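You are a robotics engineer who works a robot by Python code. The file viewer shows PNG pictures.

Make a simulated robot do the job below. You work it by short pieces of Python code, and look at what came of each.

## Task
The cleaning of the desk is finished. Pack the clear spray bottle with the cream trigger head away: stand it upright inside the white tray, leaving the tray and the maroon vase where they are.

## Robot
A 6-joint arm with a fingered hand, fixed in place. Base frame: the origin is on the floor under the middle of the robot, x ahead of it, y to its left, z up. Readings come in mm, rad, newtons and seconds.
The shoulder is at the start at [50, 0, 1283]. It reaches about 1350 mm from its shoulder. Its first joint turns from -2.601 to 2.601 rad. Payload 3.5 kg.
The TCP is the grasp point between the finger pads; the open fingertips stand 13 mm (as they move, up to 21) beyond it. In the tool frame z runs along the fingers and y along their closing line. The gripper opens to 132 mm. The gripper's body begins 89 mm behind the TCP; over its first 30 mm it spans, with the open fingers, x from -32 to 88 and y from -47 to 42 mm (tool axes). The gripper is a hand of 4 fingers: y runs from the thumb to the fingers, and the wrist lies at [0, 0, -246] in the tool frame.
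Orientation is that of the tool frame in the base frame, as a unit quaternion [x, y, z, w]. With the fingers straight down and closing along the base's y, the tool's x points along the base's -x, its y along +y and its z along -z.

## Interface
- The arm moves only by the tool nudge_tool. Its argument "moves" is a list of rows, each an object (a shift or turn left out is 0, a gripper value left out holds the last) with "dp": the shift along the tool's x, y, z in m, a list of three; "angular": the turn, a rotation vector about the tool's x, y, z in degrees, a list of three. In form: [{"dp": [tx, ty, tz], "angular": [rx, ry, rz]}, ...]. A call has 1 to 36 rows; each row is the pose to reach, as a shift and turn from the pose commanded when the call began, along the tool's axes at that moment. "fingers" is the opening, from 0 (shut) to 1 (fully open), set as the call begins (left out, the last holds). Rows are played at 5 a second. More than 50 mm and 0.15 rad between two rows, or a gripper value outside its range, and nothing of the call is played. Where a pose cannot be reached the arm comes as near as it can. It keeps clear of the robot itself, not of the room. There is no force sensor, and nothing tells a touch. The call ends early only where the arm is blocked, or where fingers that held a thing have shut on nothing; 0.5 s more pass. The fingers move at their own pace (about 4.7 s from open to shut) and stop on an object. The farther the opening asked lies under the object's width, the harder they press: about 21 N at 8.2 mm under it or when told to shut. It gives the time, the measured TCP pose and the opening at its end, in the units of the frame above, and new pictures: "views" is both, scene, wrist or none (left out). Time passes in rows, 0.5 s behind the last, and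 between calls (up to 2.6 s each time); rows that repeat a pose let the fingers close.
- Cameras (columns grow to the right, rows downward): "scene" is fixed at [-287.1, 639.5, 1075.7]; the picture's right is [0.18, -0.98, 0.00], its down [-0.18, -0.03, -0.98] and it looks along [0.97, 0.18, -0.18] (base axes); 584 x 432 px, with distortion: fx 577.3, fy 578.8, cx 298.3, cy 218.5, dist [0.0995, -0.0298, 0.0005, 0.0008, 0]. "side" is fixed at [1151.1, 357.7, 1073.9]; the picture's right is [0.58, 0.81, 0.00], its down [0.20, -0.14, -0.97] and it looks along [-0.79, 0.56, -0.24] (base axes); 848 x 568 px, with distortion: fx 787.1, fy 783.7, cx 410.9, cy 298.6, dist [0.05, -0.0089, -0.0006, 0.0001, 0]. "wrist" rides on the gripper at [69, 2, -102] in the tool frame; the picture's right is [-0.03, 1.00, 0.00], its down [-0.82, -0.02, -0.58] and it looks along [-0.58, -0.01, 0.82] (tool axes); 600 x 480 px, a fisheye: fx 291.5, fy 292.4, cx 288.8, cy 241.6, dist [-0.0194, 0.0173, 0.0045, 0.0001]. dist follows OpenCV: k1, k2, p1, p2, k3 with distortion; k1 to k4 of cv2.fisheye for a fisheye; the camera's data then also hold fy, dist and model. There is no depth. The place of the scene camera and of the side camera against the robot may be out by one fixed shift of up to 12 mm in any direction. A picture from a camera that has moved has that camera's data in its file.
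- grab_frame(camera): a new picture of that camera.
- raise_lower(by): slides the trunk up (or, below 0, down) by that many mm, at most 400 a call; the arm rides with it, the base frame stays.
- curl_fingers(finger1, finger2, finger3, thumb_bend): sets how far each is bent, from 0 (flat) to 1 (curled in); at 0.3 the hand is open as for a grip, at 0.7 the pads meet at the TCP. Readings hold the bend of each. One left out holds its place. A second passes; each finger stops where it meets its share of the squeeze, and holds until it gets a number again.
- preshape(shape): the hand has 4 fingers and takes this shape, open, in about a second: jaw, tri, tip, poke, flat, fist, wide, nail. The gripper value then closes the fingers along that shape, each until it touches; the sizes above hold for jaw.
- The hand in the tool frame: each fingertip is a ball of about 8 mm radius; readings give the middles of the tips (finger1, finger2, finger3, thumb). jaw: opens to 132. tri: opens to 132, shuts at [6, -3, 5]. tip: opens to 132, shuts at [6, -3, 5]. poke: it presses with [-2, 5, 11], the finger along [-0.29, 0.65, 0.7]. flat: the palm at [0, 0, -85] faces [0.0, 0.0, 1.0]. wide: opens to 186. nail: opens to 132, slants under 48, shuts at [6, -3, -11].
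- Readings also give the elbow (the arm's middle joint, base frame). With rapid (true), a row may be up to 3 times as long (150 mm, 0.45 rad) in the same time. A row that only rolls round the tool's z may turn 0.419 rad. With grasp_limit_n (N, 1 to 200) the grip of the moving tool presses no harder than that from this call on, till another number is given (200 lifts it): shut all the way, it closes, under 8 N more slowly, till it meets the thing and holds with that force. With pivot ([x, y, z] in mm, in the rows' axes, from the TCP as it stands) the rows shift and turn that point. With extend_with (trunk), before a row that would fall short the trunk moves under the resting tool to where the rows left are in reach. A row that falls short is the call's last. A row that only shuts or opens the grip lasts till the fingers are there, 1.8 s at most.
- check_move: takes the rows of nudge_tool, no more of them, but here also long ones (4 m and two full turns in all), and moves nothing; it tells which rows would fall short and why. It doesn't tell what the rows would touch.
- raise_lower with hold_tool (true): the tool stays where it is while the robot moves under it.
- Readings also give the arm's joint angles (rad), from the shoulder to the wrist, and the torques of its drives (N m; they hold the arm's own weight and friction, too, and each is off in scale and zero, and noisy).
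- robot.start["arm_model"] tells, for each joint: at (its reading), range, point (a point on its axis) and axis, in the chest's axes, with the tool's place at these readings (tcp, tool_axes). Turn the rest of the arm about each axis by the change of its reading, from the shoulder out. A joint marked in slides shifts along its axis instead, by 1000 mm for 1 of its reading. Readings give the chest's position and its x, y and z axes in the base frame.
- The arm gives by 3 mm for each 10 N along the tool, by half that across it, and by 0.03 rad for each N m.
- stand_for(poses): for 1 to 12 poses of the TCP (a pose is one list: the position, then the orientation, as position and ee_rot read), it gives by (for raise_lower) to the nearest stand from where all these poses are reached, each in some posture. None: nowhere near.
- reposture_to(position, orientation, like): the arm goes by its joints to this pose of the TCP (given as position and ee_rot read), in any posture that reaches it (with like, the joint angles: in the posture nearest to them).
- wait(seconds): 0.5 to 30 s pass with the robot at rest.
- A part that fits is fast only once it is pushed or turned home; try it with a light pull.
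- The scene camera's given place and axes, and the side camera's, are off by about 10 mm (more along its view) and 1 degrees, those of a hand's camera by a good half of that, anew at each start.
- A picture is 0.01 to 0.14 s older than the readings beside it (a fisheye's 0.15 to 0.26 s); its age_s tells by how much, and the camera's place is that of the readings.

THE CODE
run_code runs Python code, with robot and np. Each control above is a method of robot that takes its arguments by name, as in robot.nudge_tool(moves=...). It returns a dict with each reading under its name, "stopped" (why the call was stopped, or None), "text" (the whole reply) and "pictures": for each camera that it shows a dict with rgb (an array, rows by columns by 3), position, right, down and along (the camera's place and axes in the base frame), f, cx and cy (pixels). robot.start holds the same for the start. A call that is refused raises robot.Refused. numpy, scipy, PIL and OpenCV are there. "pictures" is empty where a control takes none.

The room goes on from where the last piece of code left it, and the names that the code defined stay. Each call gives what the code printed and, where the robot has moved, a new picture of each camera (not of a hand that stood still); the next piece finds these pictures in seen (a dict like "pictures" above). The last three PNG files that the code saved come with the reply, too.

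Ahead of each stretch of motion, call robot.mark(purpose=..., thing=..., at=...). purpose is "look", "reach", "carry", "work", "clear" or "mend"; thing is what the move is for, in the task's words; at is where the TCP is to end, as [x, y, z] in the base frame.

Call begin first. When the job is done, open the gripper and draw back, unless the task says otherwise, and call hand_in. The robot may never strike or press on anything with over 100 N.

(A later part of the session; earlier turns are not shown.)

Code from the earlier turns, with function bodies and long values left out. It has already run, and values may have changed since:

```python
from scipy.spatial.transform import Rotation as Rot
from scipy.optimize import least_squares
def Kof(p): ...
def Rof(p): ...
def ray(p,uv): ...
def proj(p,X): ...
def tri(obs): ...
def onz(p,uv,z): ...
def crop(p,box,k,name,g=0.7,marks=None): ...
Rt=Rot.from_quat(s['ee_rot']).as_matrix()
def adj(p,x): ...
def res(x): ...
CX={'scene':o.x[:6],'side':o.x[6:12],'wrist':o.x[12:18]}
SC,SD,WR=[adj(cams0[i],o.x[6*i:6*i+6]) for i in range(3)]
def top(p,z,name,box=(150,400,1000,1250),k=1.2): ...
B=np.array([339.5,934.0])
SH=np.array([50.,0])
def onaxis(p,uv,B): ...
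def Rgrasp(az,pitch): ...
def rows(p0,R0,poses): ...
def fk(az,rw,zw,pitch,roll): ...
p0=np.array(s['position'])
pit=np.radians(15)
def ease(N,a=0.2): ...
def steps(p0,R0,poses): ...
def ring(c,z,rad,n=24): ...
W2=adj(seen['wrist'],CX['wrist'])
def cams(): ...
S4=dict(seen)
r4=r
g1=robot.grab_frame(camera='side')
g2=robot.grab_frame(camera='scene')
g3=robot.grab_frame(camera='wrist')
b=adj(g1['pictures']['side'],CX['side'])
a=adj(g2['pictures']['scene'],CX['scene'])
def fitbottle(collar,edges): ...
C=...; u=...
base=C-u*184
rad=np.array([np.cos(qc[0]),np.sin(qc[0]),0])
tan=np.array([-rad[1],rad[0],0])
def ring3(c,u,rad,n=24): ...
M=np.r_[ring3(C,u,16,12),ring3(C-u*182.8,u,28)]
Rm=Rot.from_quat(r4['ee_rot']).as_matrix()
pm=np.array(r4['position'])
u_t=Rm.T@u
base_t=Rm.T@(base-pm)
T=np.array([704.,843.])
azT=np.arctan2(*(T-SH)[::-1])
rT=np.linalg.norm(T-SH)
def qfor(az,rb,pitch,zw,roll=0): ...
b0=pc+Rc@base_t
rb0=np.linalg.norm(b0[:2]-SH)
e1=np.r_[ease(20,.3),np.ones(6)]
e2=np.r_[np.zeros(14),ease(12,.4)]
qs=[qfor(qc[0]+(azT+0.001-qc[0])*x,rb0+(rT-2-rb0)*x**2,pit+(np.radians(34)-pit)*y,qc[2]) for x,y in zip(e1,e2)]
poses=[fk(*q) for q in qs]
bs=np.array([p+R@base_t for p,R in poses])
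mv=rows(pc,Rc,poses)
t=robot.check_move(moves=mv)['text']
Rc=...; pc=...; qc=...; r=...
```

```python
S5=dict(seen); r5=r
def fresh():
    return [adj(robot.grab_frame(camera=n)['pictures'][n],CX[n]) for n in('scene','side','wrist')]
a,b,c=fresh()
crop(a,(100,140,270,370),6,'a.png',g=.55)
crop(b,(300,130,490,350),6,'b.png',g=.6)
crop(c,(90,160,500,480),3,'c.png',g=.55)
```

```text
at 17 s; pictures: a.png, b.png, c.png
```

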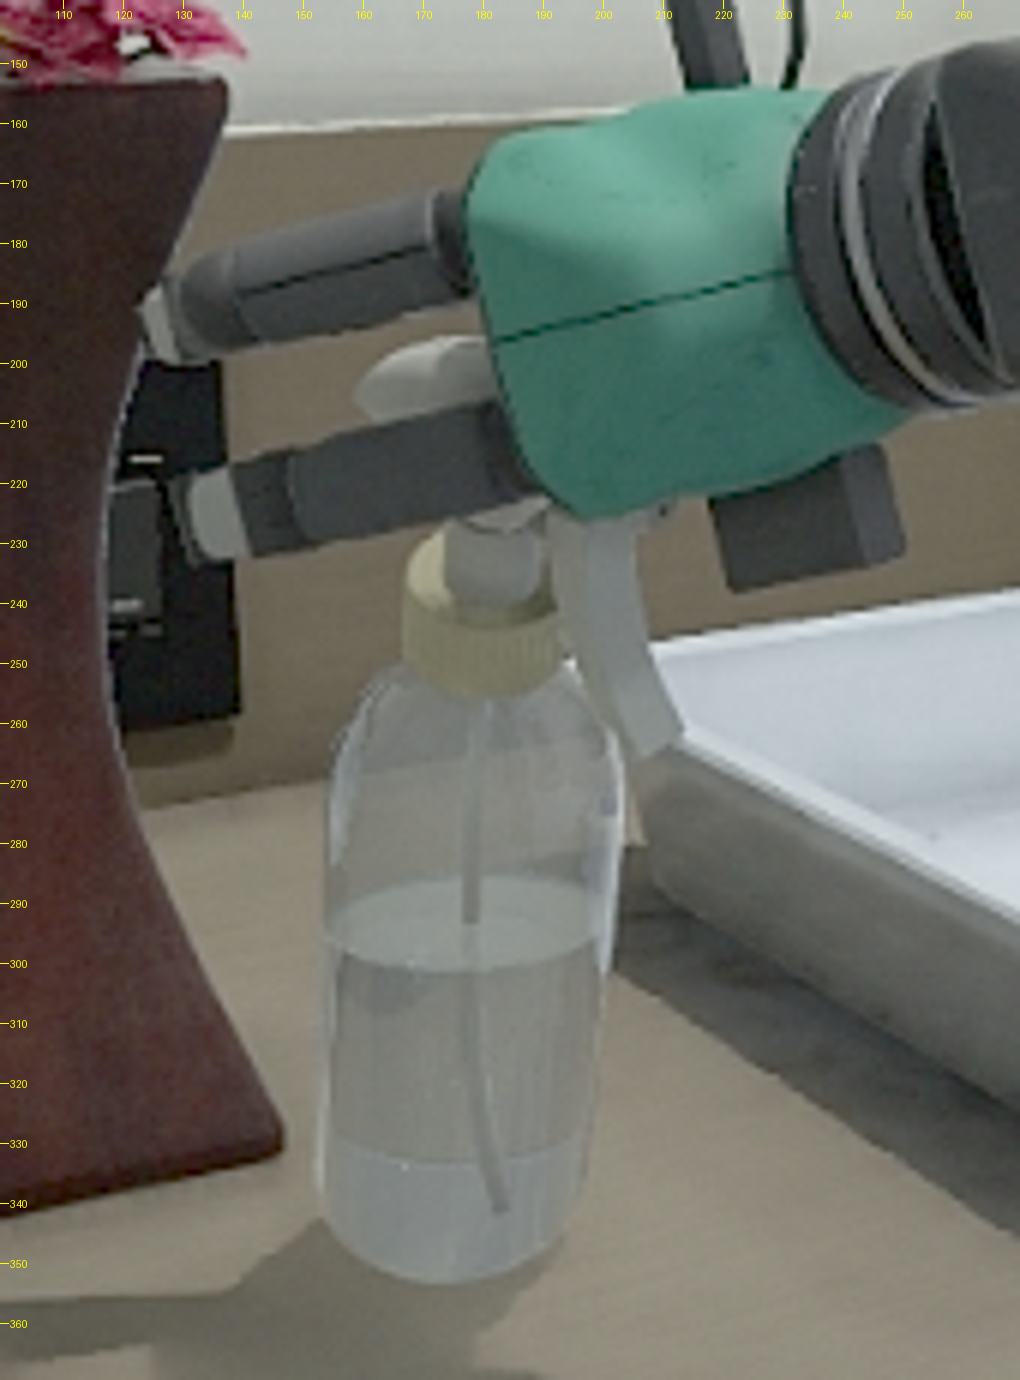

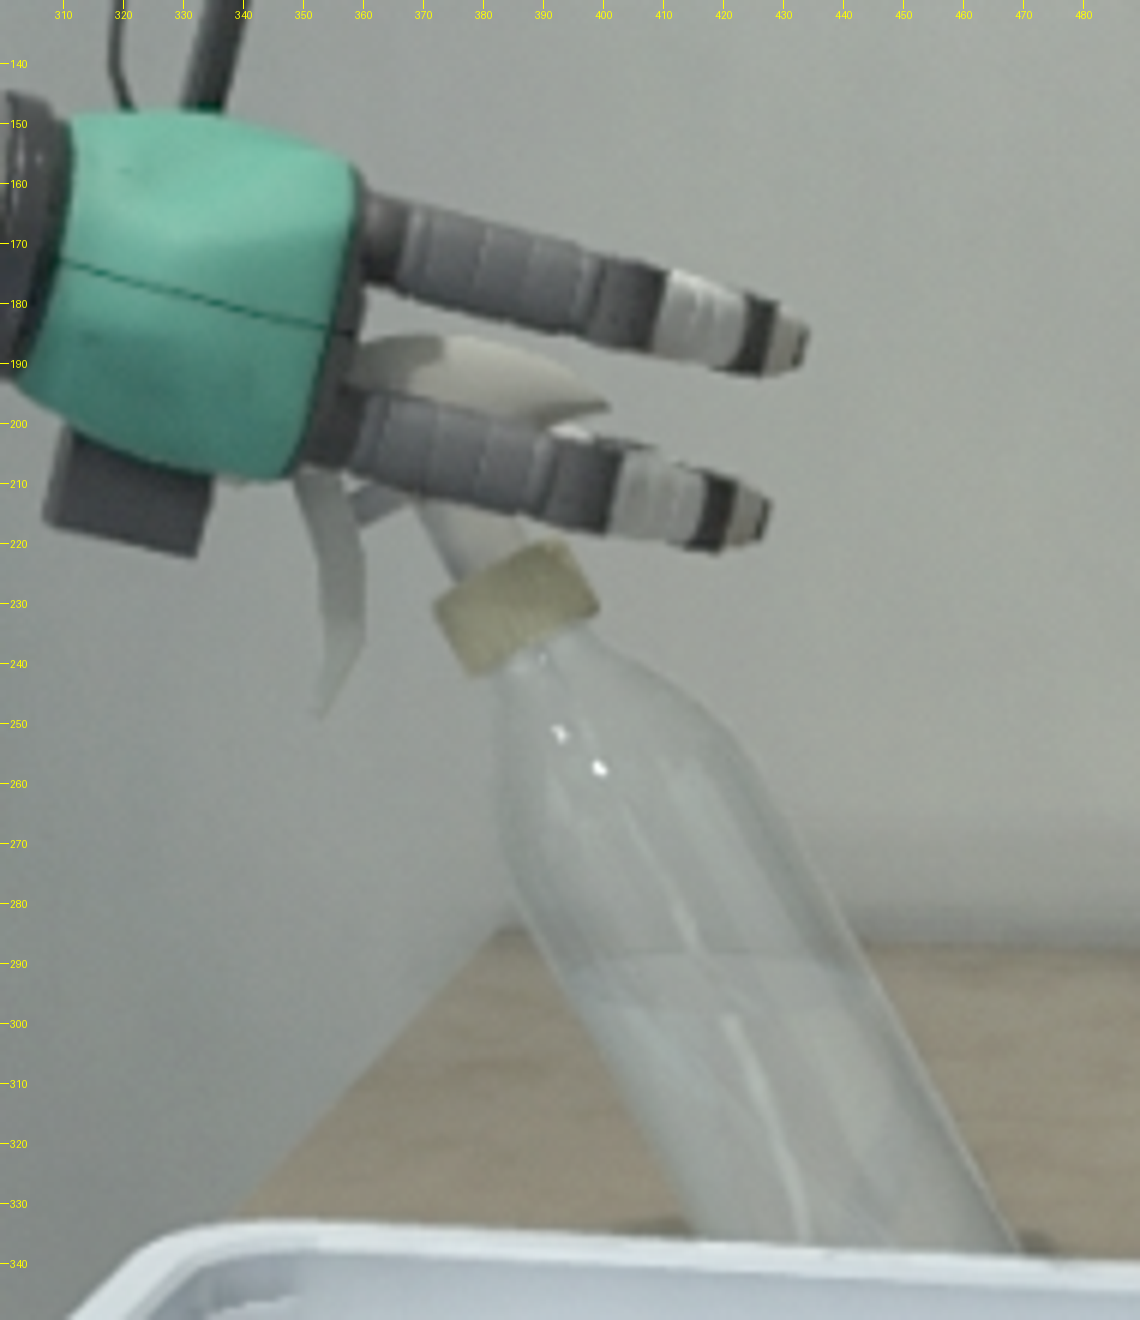

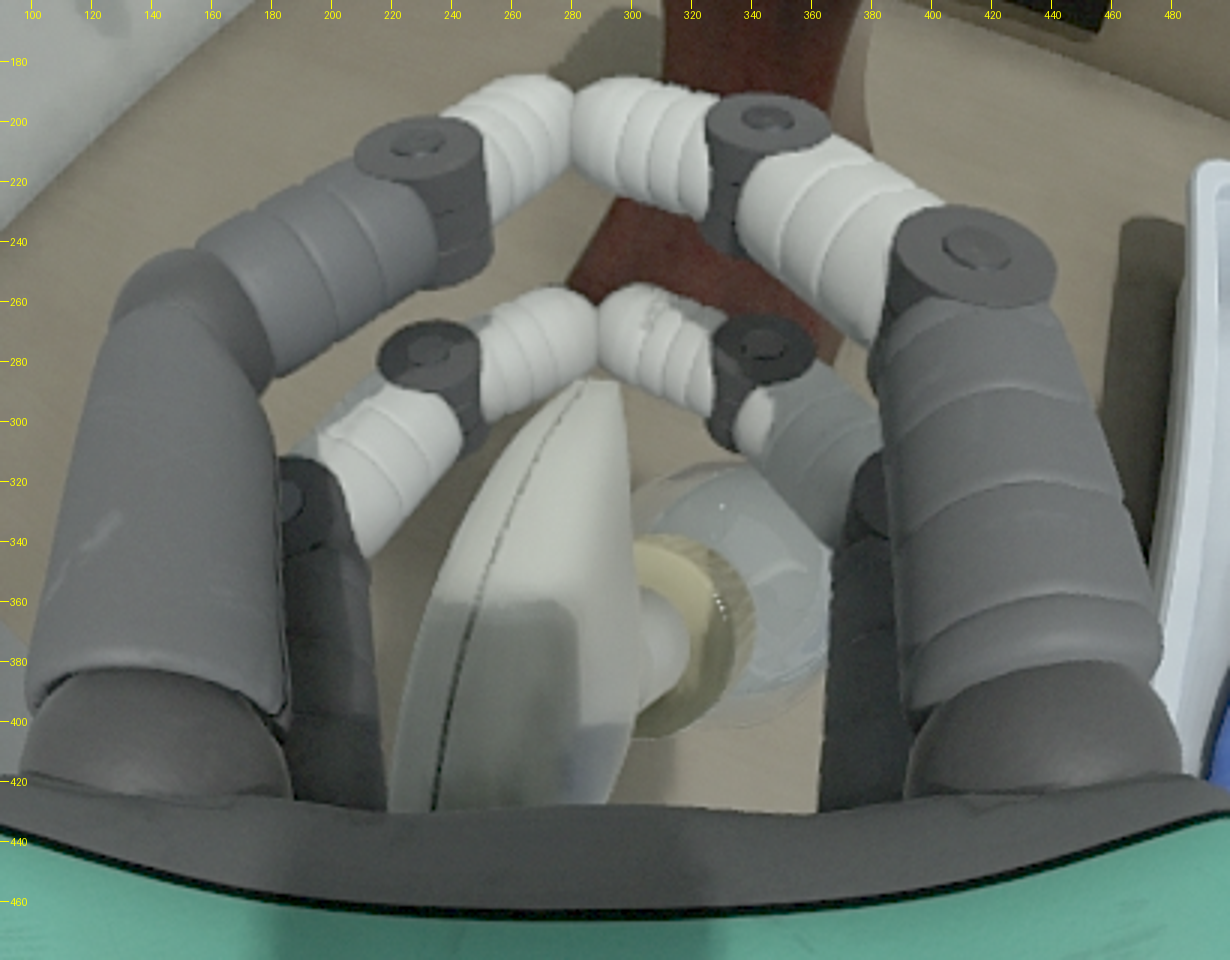

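```python
prev=(a,b,c)
g=robot.grab_frame(camera='side'); print({k:v for k,v in g.items() if k!='pictures'})
a,b,c=fresh()
crop(a,(100,140,270,370),6,'a.png',g=.55)
crop(b,(300,130,490,350),6,'b.png',g=.6)
crop(c,(90,160,500,480),3,'c.png',g=.55)
```

```text
{'stopped': None, 'text': 'taken', 'taken': ''}
at 17 s; pictures: a.png, b.png, c.png
```

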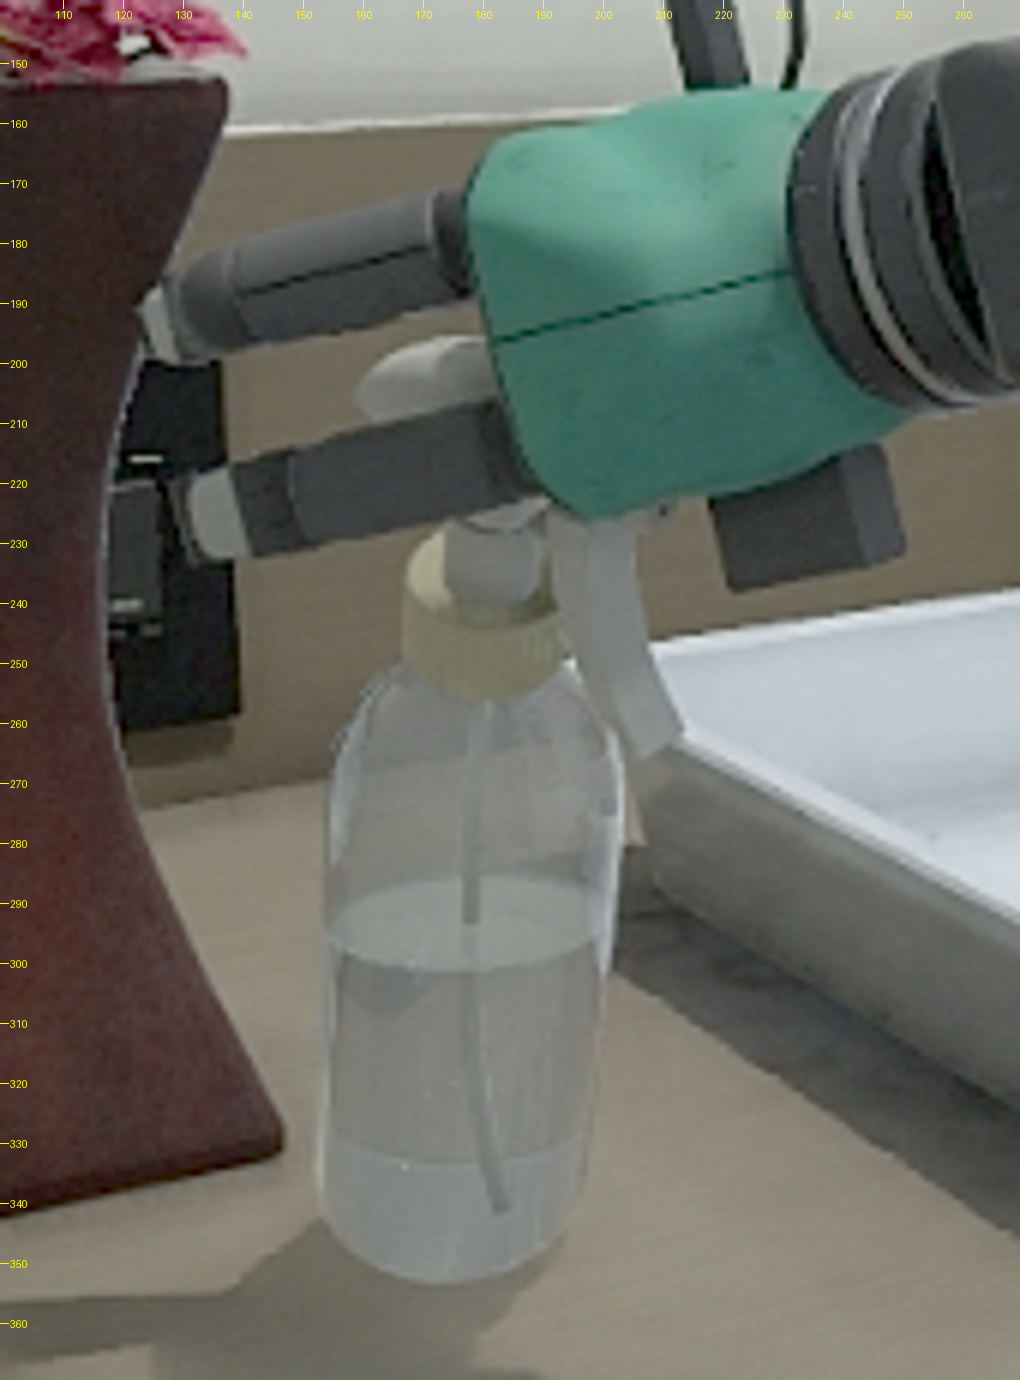

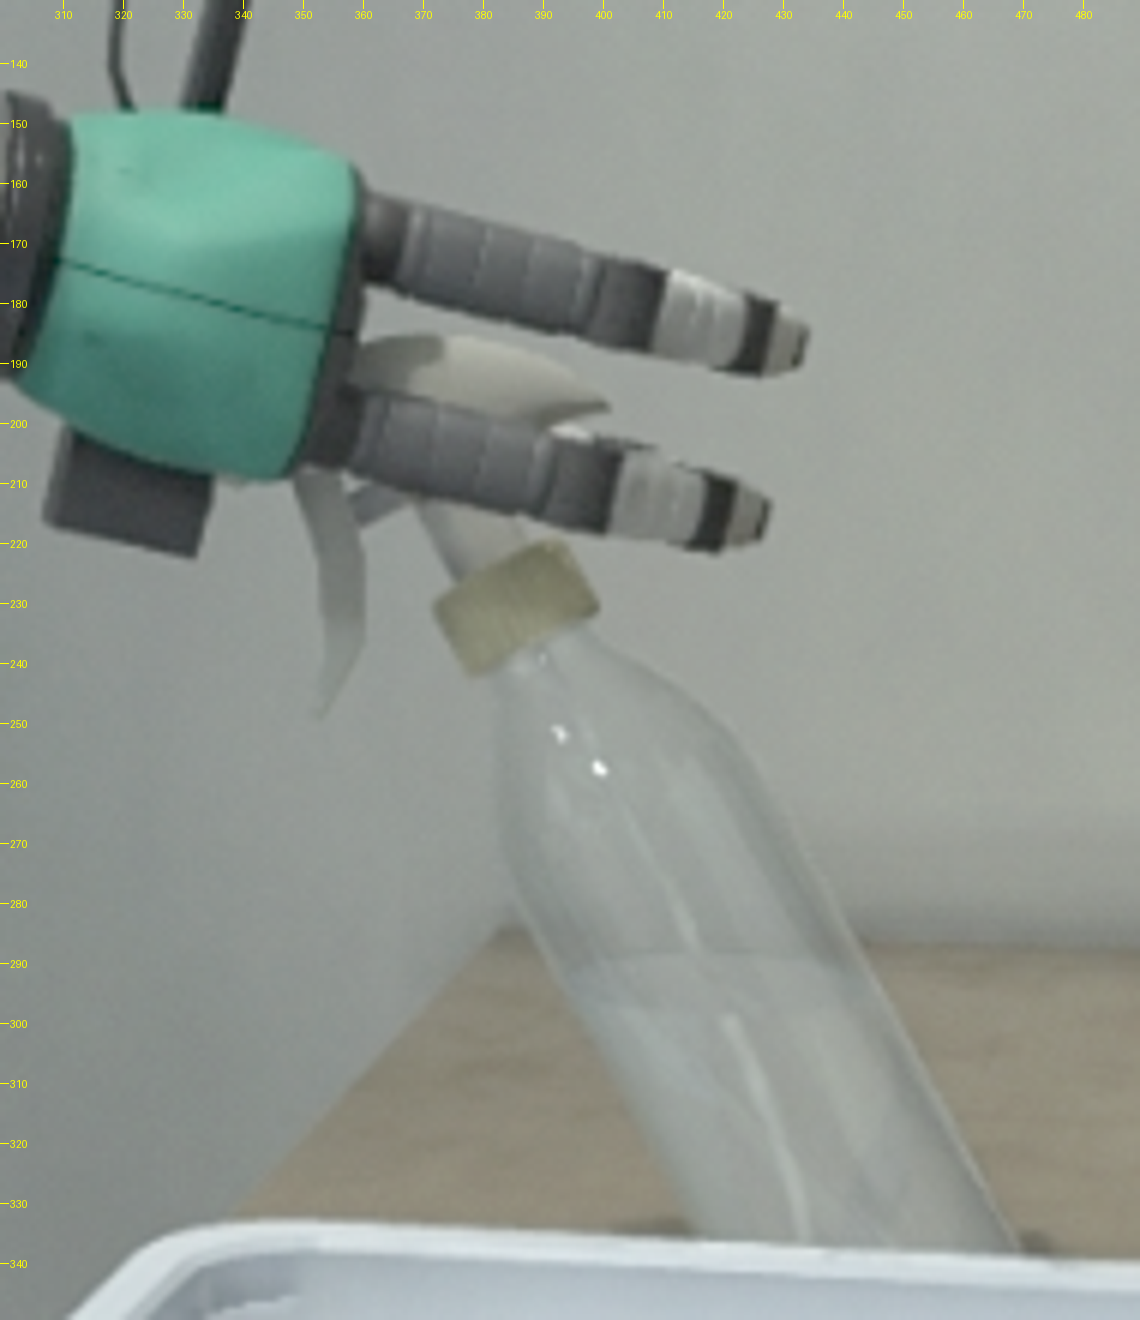

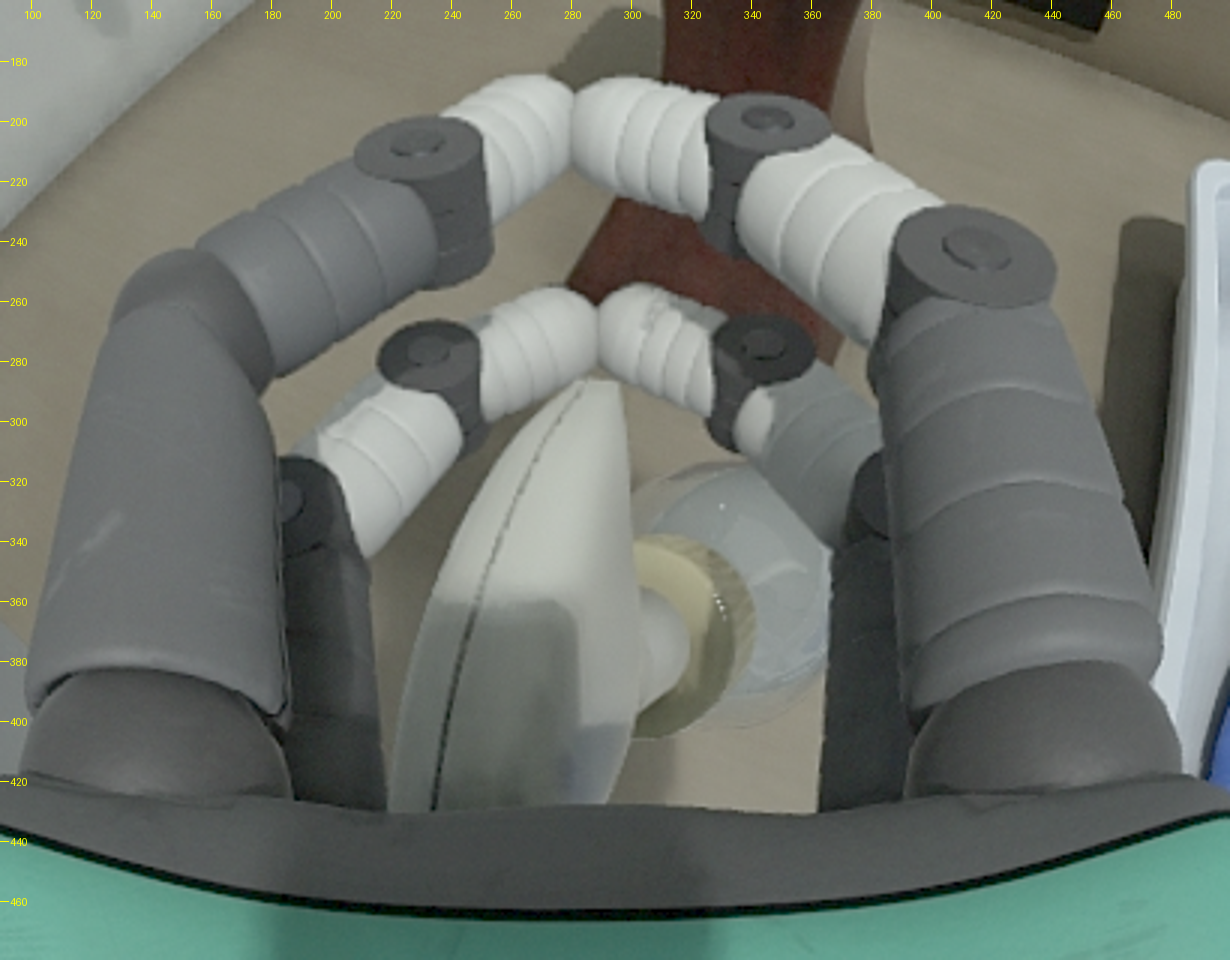

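```python
C,u=fitbottle([(b,(382.3,224.3)),(a,(180.3,235.3))],
 [(b,(386,280),-1),(b,(400,303),-1),(b,(416,334),-1),(b,(431,267),1),(b,(449,299),1),(b,(469,337),1),
  (a,(154,275),-1),(a,(153.3,300),-1),(a,(152.2,335),-1),(a,(203.3,275),1),(a,(201,301),1),(a,(197.3,333),1)])
base=C-u*184
print(C,u,np.degrees(np.arccos(u[2])),base,np.degrees(np.arctan2(u[1],u[0])))
Rm=Rot.from_quat(r5['ee_rot']).as_matrix(); pm=np.array(r5['position'])
print('cam now',c['position'],adj(S5['wrist'],CX['wrist'])['position'], c.get('age_s'))
tail=tri([(b,(401,197)),(a,(159,205)),(c,(288,286.5))]); trig=tri([(b,(353,249)),(a,(209.5,263.5))])
print('tail',tail,'trig',trig)
tt=lambda X:(Rm.T@(np.array(X)-pm)).round(1)
print('tool: collar',tt(C),'tail',tt(tail[0]),'trig',tt(trig[0]),'base',tt(base),'u',Rm.T@u)
# head profile from the first scene picture
n0=np.array([B[0]-365.9,B[1]-907,0]);n0/=np.linalg.norm(n0); m0=np.cross([0,0,1],n0)
def prof(uv):
    o,d=ray(SC,uv);t=np.dot(np.r_[B,0]-o,m0)/np.dot(d,m0);X=o+d*t;return np.dot(X-np.r_[B,0],n0),X[2]-942.8
HP=np.array([prof(p) for p in [(104,179),(116,177),(125,174.5),(135,173.5),(145,175),(155,180),(165,189),(175,202),(162,202),(151,206),(137,205),(130,197),(116,190),(104,190),(114,210),(108,224),(100,233),(105,237),(117,228),(125,212)]])
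print(HP.round())
n=C-tail[0]; n-=u*(n@u); n/=np.linalg.norm(n); print('nozzle dir',n,Rm.T@n)
H=C+np.outer(HP[:,0],n)+np.outer(HP[:,1],u); print(np.array([tt(h) for h in H]))
M=np.r_[ring3(C,u,16,12),ring3(C-u*182.8,u,28),H]
print('lowest',ring3(C-u*182.8,u,28)[:,2].min())
crop(a,(100,140,270,370),6,'a.png',g=.55,marks=proj(a,M))
crop(b,(300,130,490,350),6,'b.png',g=.6,marks=proj(b,M))
crop(c,(90,160,500,480),3,'c.png',g=.55,marks=proj(c,M))
```

```text
res [ 0.1  0.1  0.6 -0.1 -0.3  1.5  0.6 -0.7 -0.  -0.6 -0.1 -0.3 -0.7  0.7  1.   0.3] rad 28.869707992819915
[338.739 889.918 929.139] [-0.453 -0.258  0.854] 31.403825794666737 [422.033 937.399 772.092] -150.3146747267536
cam now [ 325.144  859.039 1061.263] [ 325.242  859.226 1061.358] 0.168
tail (array([341.8, 916.5, 962.4]), [0.6, 0.5, 0.3]) trig (array([328.4, 852.7, 900.2]), [0.0, 0.0])
tool: collar [-41.7   4.3 -40.9] tail [ -2.7  -0.7 -24.2] trig [-79.6   5.7 -70.7] base [-175.3   69.    67.8] u [ 0.726 -0.352 -0.591]
[[ 42.  53.]
 [ 29.  54.]
 [ 19.  56.]
 [  8.  57.]
 [ -3.  54.]
 [-15.  48.]
 [-26.  37.]
 [-38.  20.]
 [-22.  22.]
 [ -9.  18.]
 [  8.  21.]
 [ 15.  30.]
 [ 30.  40.]
 [ 43.  40.]
 [ 34.  17.]
 [ 41.   2.]
 [ 50.  -7.]
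 [ 45. -12.]
 [ 31.  -3.]
 [ 22.  14.]]
nozzle dir [-0.324 -0.844 -0.427] [-0.646 -0.054 -0.762]
[[ -30.8  -16.4 -104.2]
 [ -21.4  -16.2  -95.1]
 [ -13.3  -16.5  -88.8]
 [  -5.7  -16.1  -80.5]
 [  -0.1  -14.6  -70.5]
 [   2.6  -11.7  -58. ]
 [   1.8   -7.1  -42.6]
 [  -2.6   -0.8  -24.1]
 [ -11.9   -2.1  -37. ]
 [ -23.1   -1.6  -45.1]
 [ -31.6   -3.4  -59. ]
 [ -29.3   -7.2  -70.4]
 [ -32.4  -11.2  -87.3]
 [ -40.1  -12.2  -97.6]
 [ -50.8   -3.6  -76.8]
 [ -66.6    1.4  -73.5]
 [ -79.1    4.1  -75. ]
 [ -79.6    6.2  -68.1]
 [ -64.5    3.8  -62.9]
 [ -45.6   -1.7  -65.6]]
lowest 758.5575660411649
at 17 s; pictures: a.png, b.png, c.png
```

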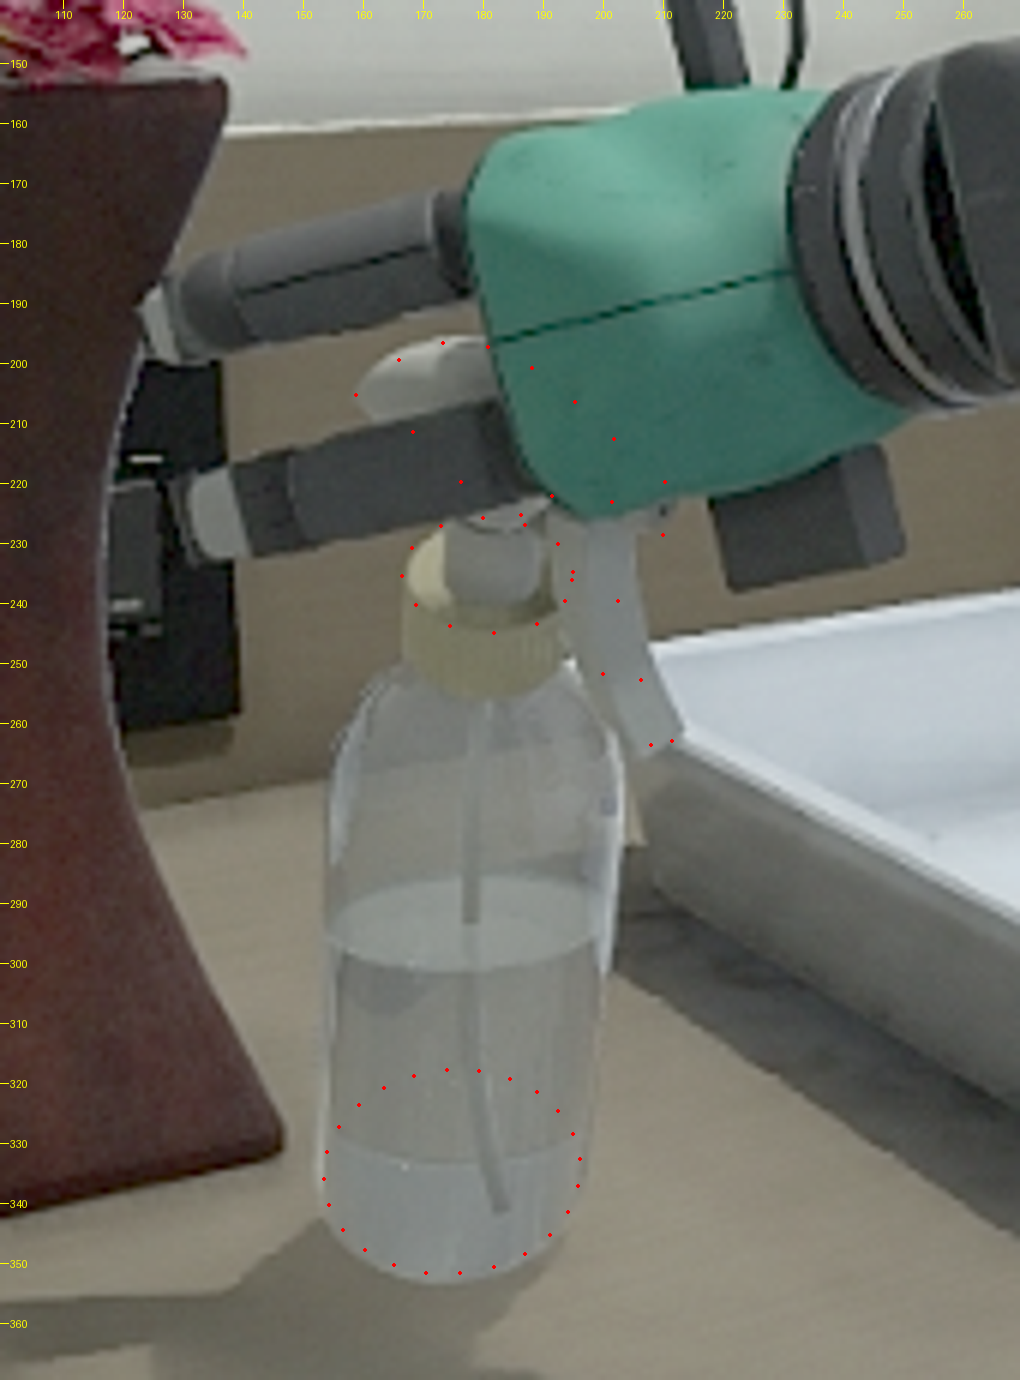

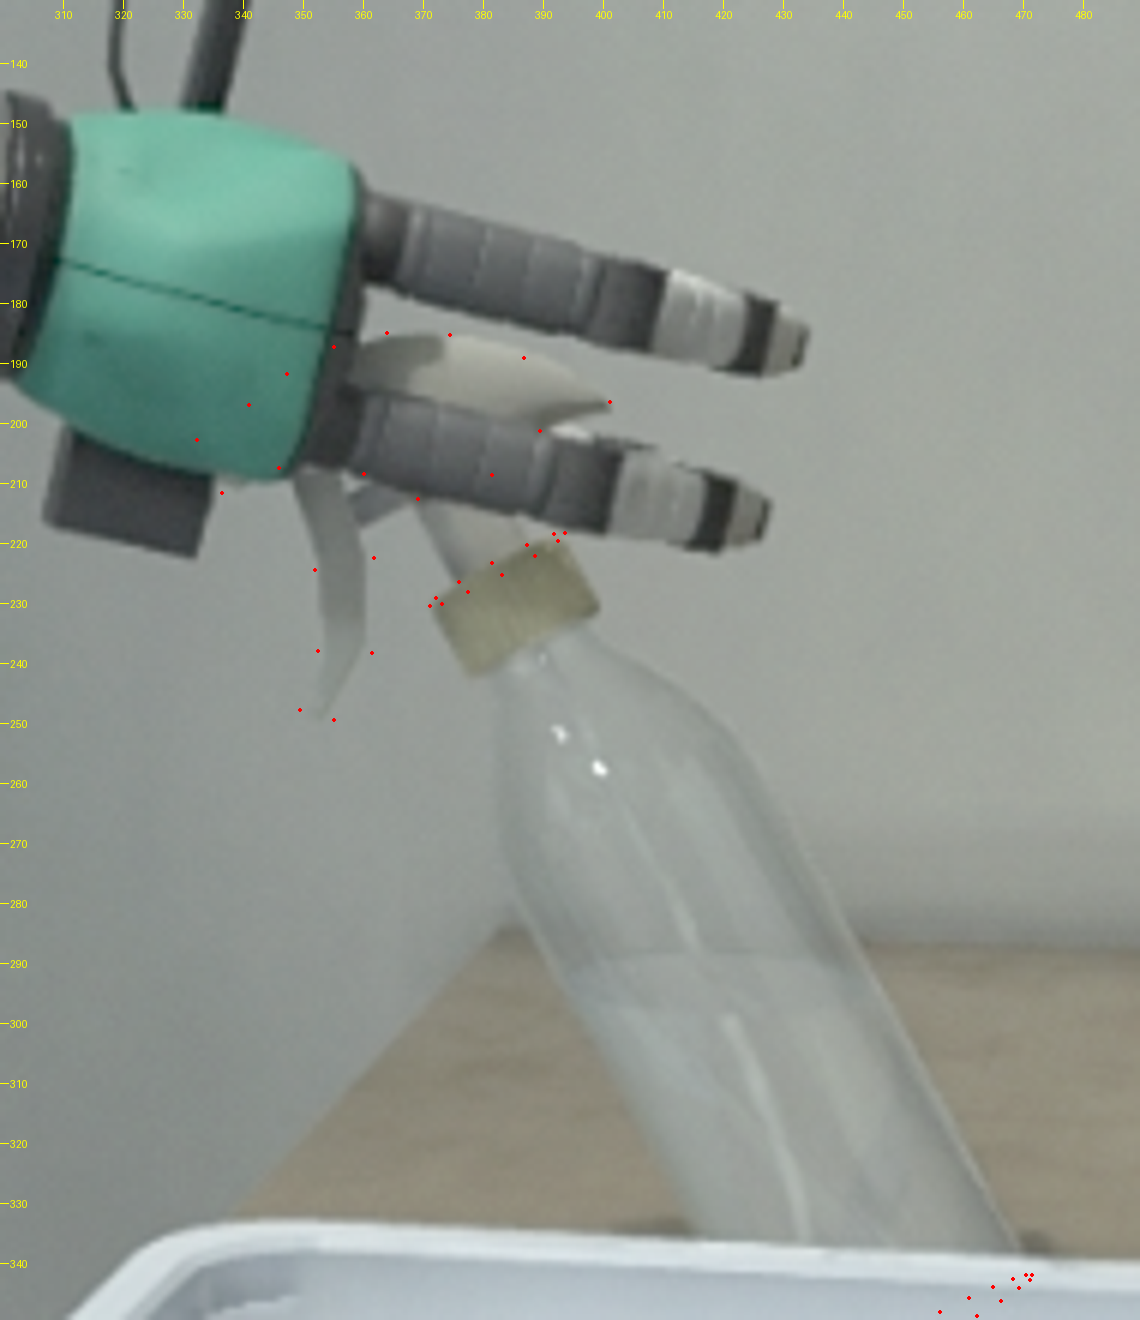

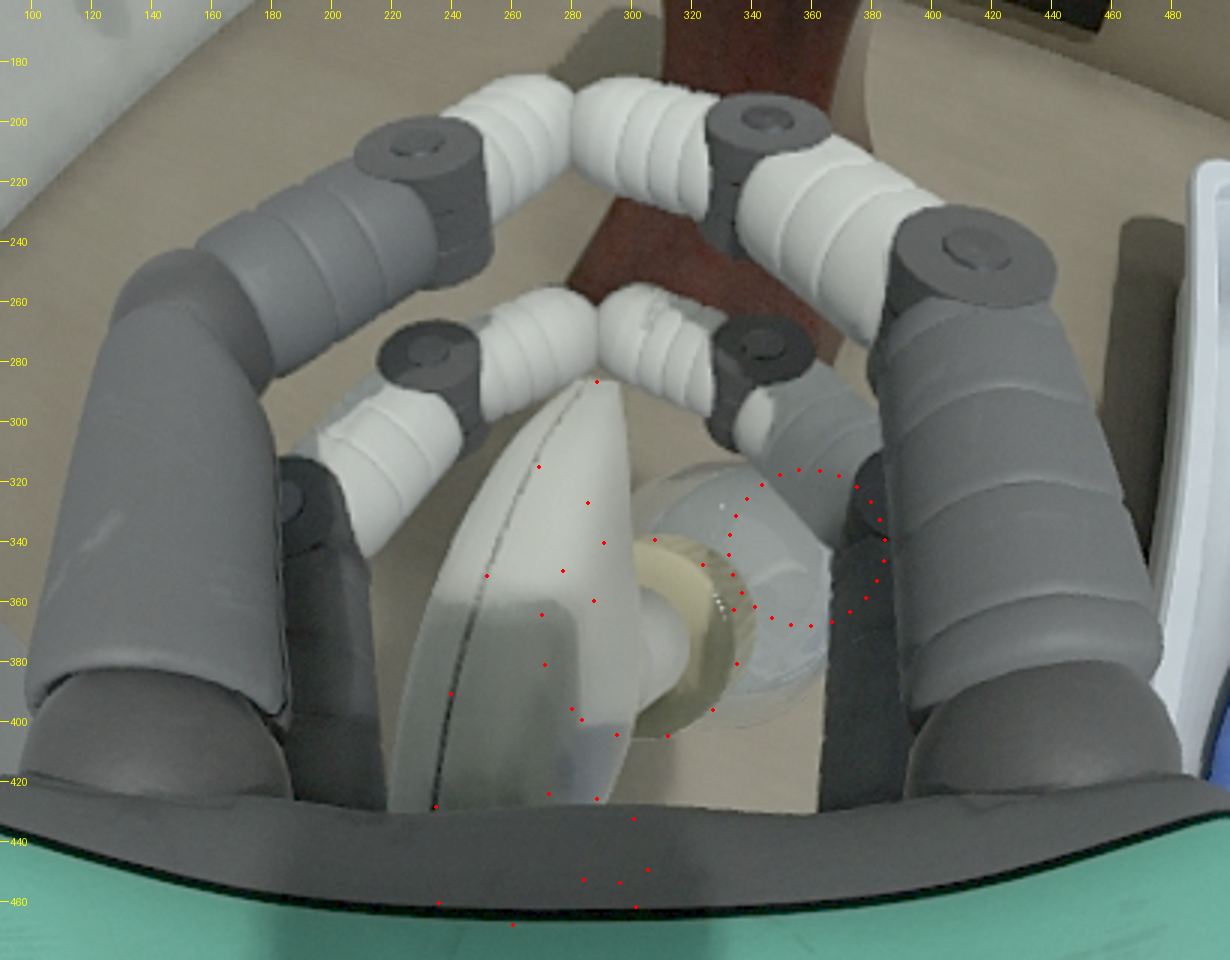

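```python
def qof(r):
    R=Rot.from_quat(r['ee_rot']).as_matrix(); W=np.array(r['position'])-246*R[:,2]
    return np.array([np.arctan2(W[1],W[0]-50),np.linalg.norm(W[:2]-SH),W[2],np.arcsin(-R[2,2]),0.])
qc=qof(r5); pc,Rc=fk(*qc); print(qc,pc)
Pt=np.array([-31,-15,-102.])
def lowpt(base,u,rr=26):
    d=np.array([0,0,-1.])+u*u[2]; return base+rr*d/np.linalg.norm(d)
def rollpath(base,u,P,dirn,angs):
    ax=np.cross([0,0,1.],dirn); out=[]; a0=0
    for an in angs:
        for k in range(10):
            Rr=Rot.from_rotvec(ax*(an-a0)/10).as_matrix(); piv=lowpt(base,u)
            base=piv+Rr@(base-piv);P=piv+Rr@(P-piv);u=Rr@u
        a0=an; out.append((base,u,P))
    return out
def qpoint(P,Pt,q):
    def f(x):
        p,R=fk(x[0],x[1],q[2],x[2],q[4]); return p+R@Pt-P
    x=least_squares(f,[q[0],q[1],q[3]]).x; return np.array([x[0],x[1],q[2],x[2],q[4]])
P=pc+Rc@Pt
for deg in (0,10,30):
    d=np.array([np.cos(np.radians(deg)),np.sin(np.radians(deg)),0]); print('dir',deg)
    for bb,uu,PP in rollpath(base,u,P,d,np.radians([3,6,12,18,24])):
        print(bb.round(),round(np.degrees(np.arccos(uu[2])),1),round(np.degrees(np.arctan2(uu[1],uu[0]))),(PP-P).round(1),np.degrees(qpoint(PP,Pt,qc)[3]).round(1))
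box=np.array([[x,y,z] for x in(-32,32) for y in np.linspace(-44,44,9) for z in(-100,)])
M=np.r_[box@Rm.T+pm,H[[0,1,2,3,12,13]]]
crop(a,(160,150,250,250),12,'a.png',g=.5,marks=proj(a,M))
crop(b,(310,145,410,240),12,'b.png',g=.55,marks=proj(b,M))
crop(SD,(150,10,290,80),8,'c.png',g=.55,marks=proj(SD,box@Rt.T+p0))
```

```text
[   1.262  748.249 1022.387    0.261    0.   ] [350.087 939.108 958.8  ]
dir 0
[423. 937. 771.] 28.8 -148 [10.4  0.   4.9] 12.8
[423. 937. 770.] 26.3 -144 [21.1  0.   9.4] 10.9
[424. 937. 768.] 21.7 -136 [43.1  0.  16.7] 7.9
[425. 937. 766.] 17.9 -123 [65.7  0.  22.1] 5.7
[426. 937. 765.] 15.5 -104 [88.9  0.  25.7] 4.2
dir 10
[423. 938. 771.] 28.6 -148 [10.3  1.8  5.6] 12.5
[423. 938. 770.] 25.8 -146 [20.9  3.7 10.7] 10.4
[424. 938. 768.] 20.5 -140 [42.7  7.5 19.3] 6.8
[425. 938. 765.] 15.6 -129 [65.3 11.5 25.7] 4.2
[426. 938. 764.] 11.7 -110 [88.5 15.6 30.1] 2.4
dir 30
[423. 938. 771.] 28.4 -150 [9.1 5.2 6.4] 12.2
[423. 938. 770.] 25.4 -150 [18.4 10.6 12.3] 9.7
[424. 939. 767.] 19.4 -150 [37.8 21.8 22.4] 5.6
[425. 939. 765.] 13.4 -151 [58.1 33.5 30. ] 2.5
[425. 939. 762.] 7.4 -151 [78.9 45.5 35.1] 0.4
at 17 s; pictures: a.png, b.png, c.png
```

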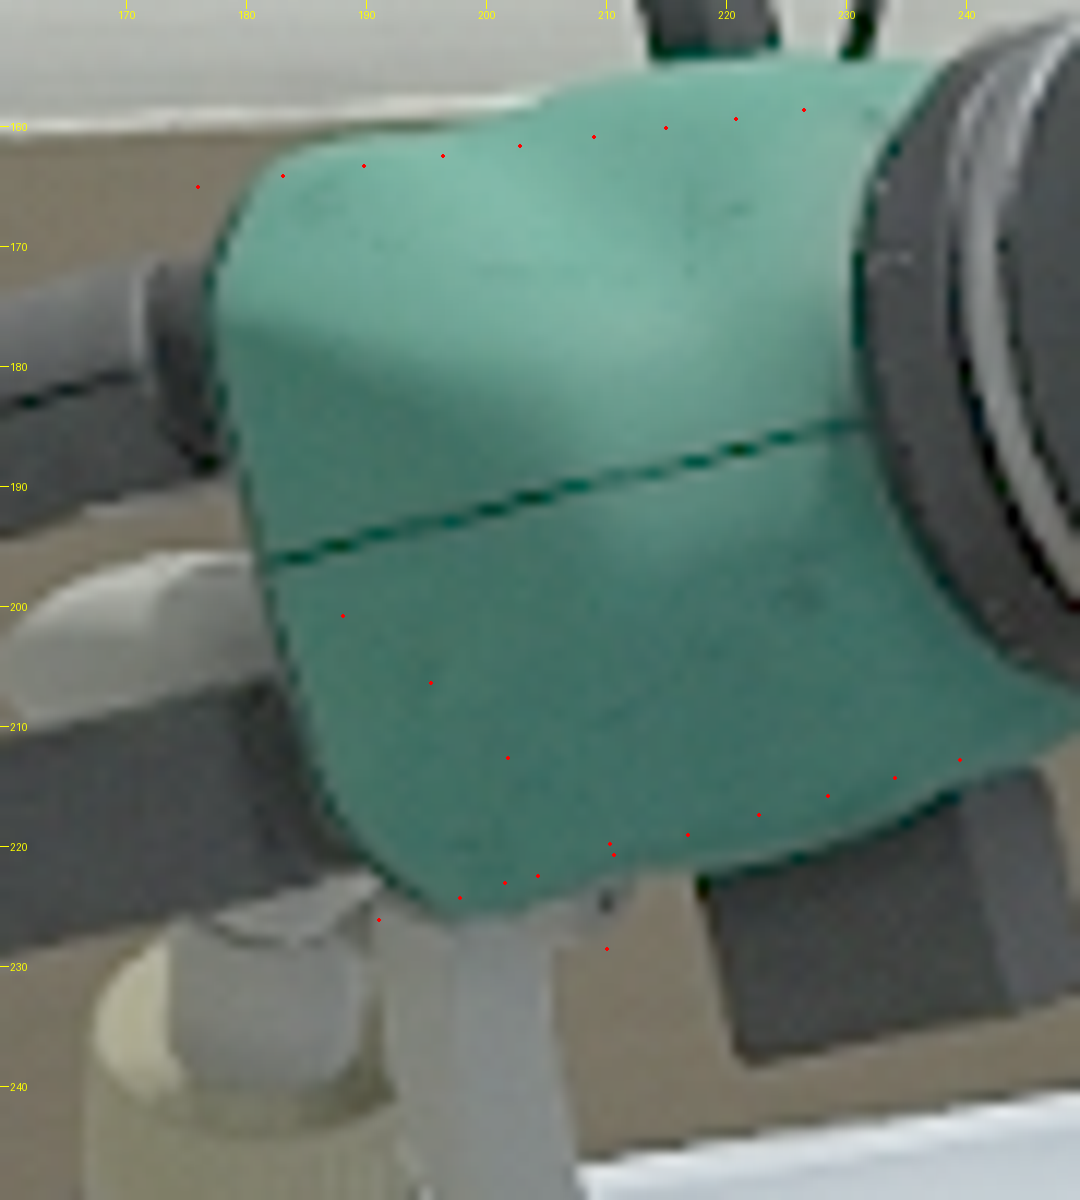

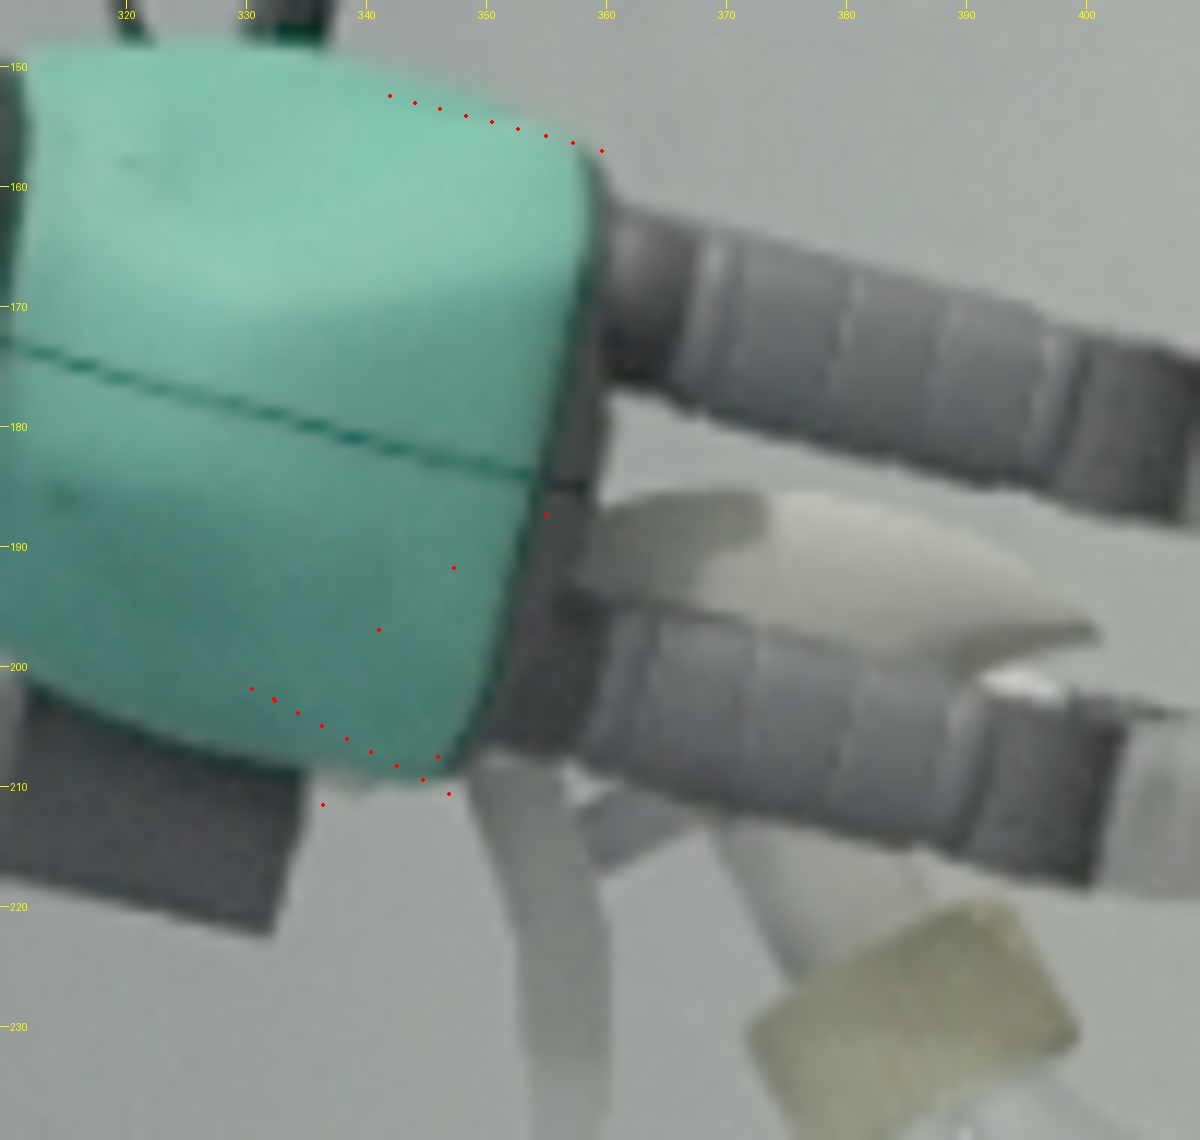

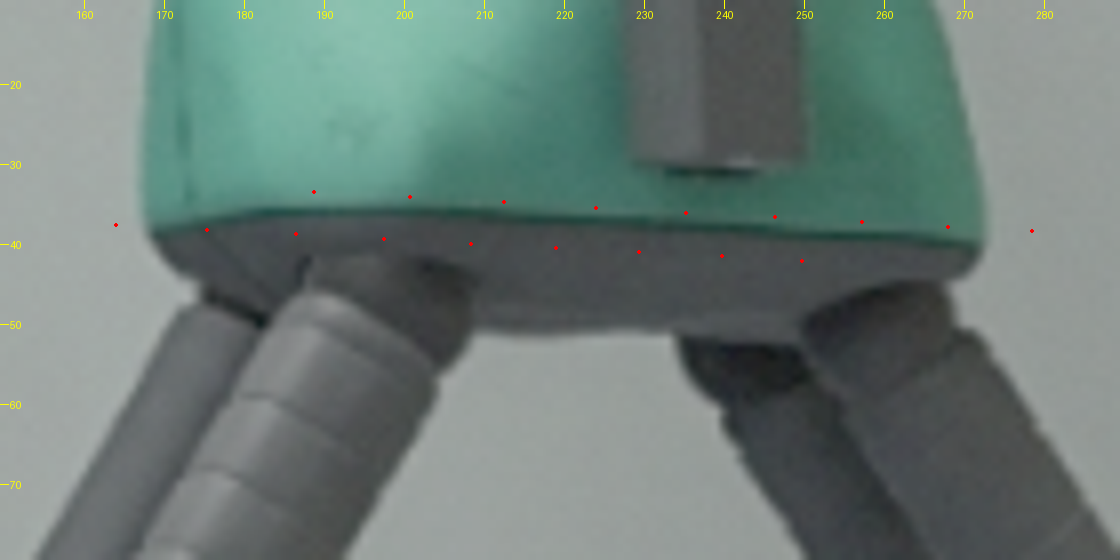

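```python
d=np.array([np.cos(np.radians(22)),np.sin(np.radians(22)),0])
D=d*15+np.array([0,0,3.])
qs=[qpoint(P+D*x,Pt,qc) for x in ease(5,.4)]
poses=[fk(*q) for q in qs]; mv=rows(pc,Rc,poses)
t=robot.check_move(moves=mv)['text']; print(t)
if t.startswith('every row'):
    robot.mark(purpose='mend',thing='clear spray bottle',at=[float(v) for v in poses[-1][0].round()])
    r=robot.nudge_tool(moves=mv); print(r['text'],poses[-1][0])
    qc=qs[-1].copy(); pc,Rc=fk(*qc)
    a,b,c=fresh()
    M=np.r_[ring3(C,u,16,12),ring3(C-u*182.8,u,28),H]
    crop(a,(100,140,270,370),6,'a.png',g=.55,marks=proj(a,M))
    crop(b,(300,130,490,350),6,'b.png',g=.6,marks=proj(b,M))
    crop(c,(90,160,500,480),3,'c.png',g=.55)
```

```text
every row is in reach
fingertips at the last pose, as now bent (base frame): [[375.0, 950.0, 981.0], [375.0, 941.0, 946.0], [353.0, 948.0, 946.0], [359.0, 955.0, 982.0]]
t: 18.7
position: [364.6, 943.5, 963.7]
ee_rot: [0.639, 0.461, 0.499, -0.361]
grip_width: 0.0
shape: jaw
bend: [0.71, 0.72, 0.7, 0.7]
fingertips: [[17.9, 5.0, 5.3], [-17.6, 3.3, 3.2], [-18.4, -9.1, 3.3], [18.8, -7.3, 4.5]]
joint angles: [-1.246, 0.0, 0.136, 0.14, 0.017, -0.243, 1.553]
joint torques: [0.51, 0.05, 1.12, 1.28, 0.04, 0.93, -0.07]
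elbow: [258.9, 621.6, 1021.7]
joints allow a turn about the tool's z of: [1.396, -4.538]
trunk travel left (down, up): [-688.0, 282.0]
chest position: [0.1, -1.2, 1023.8]
chest axes: [[1.0, 0.0, 0.0001], [0.0, 1.0, 0.0002], [-0.0001, -0.0002, 1.0]] [365.215 944.009 964.223]
at 19 s; pictures: scene, wrist, side, a.png, b.png, c.png
```

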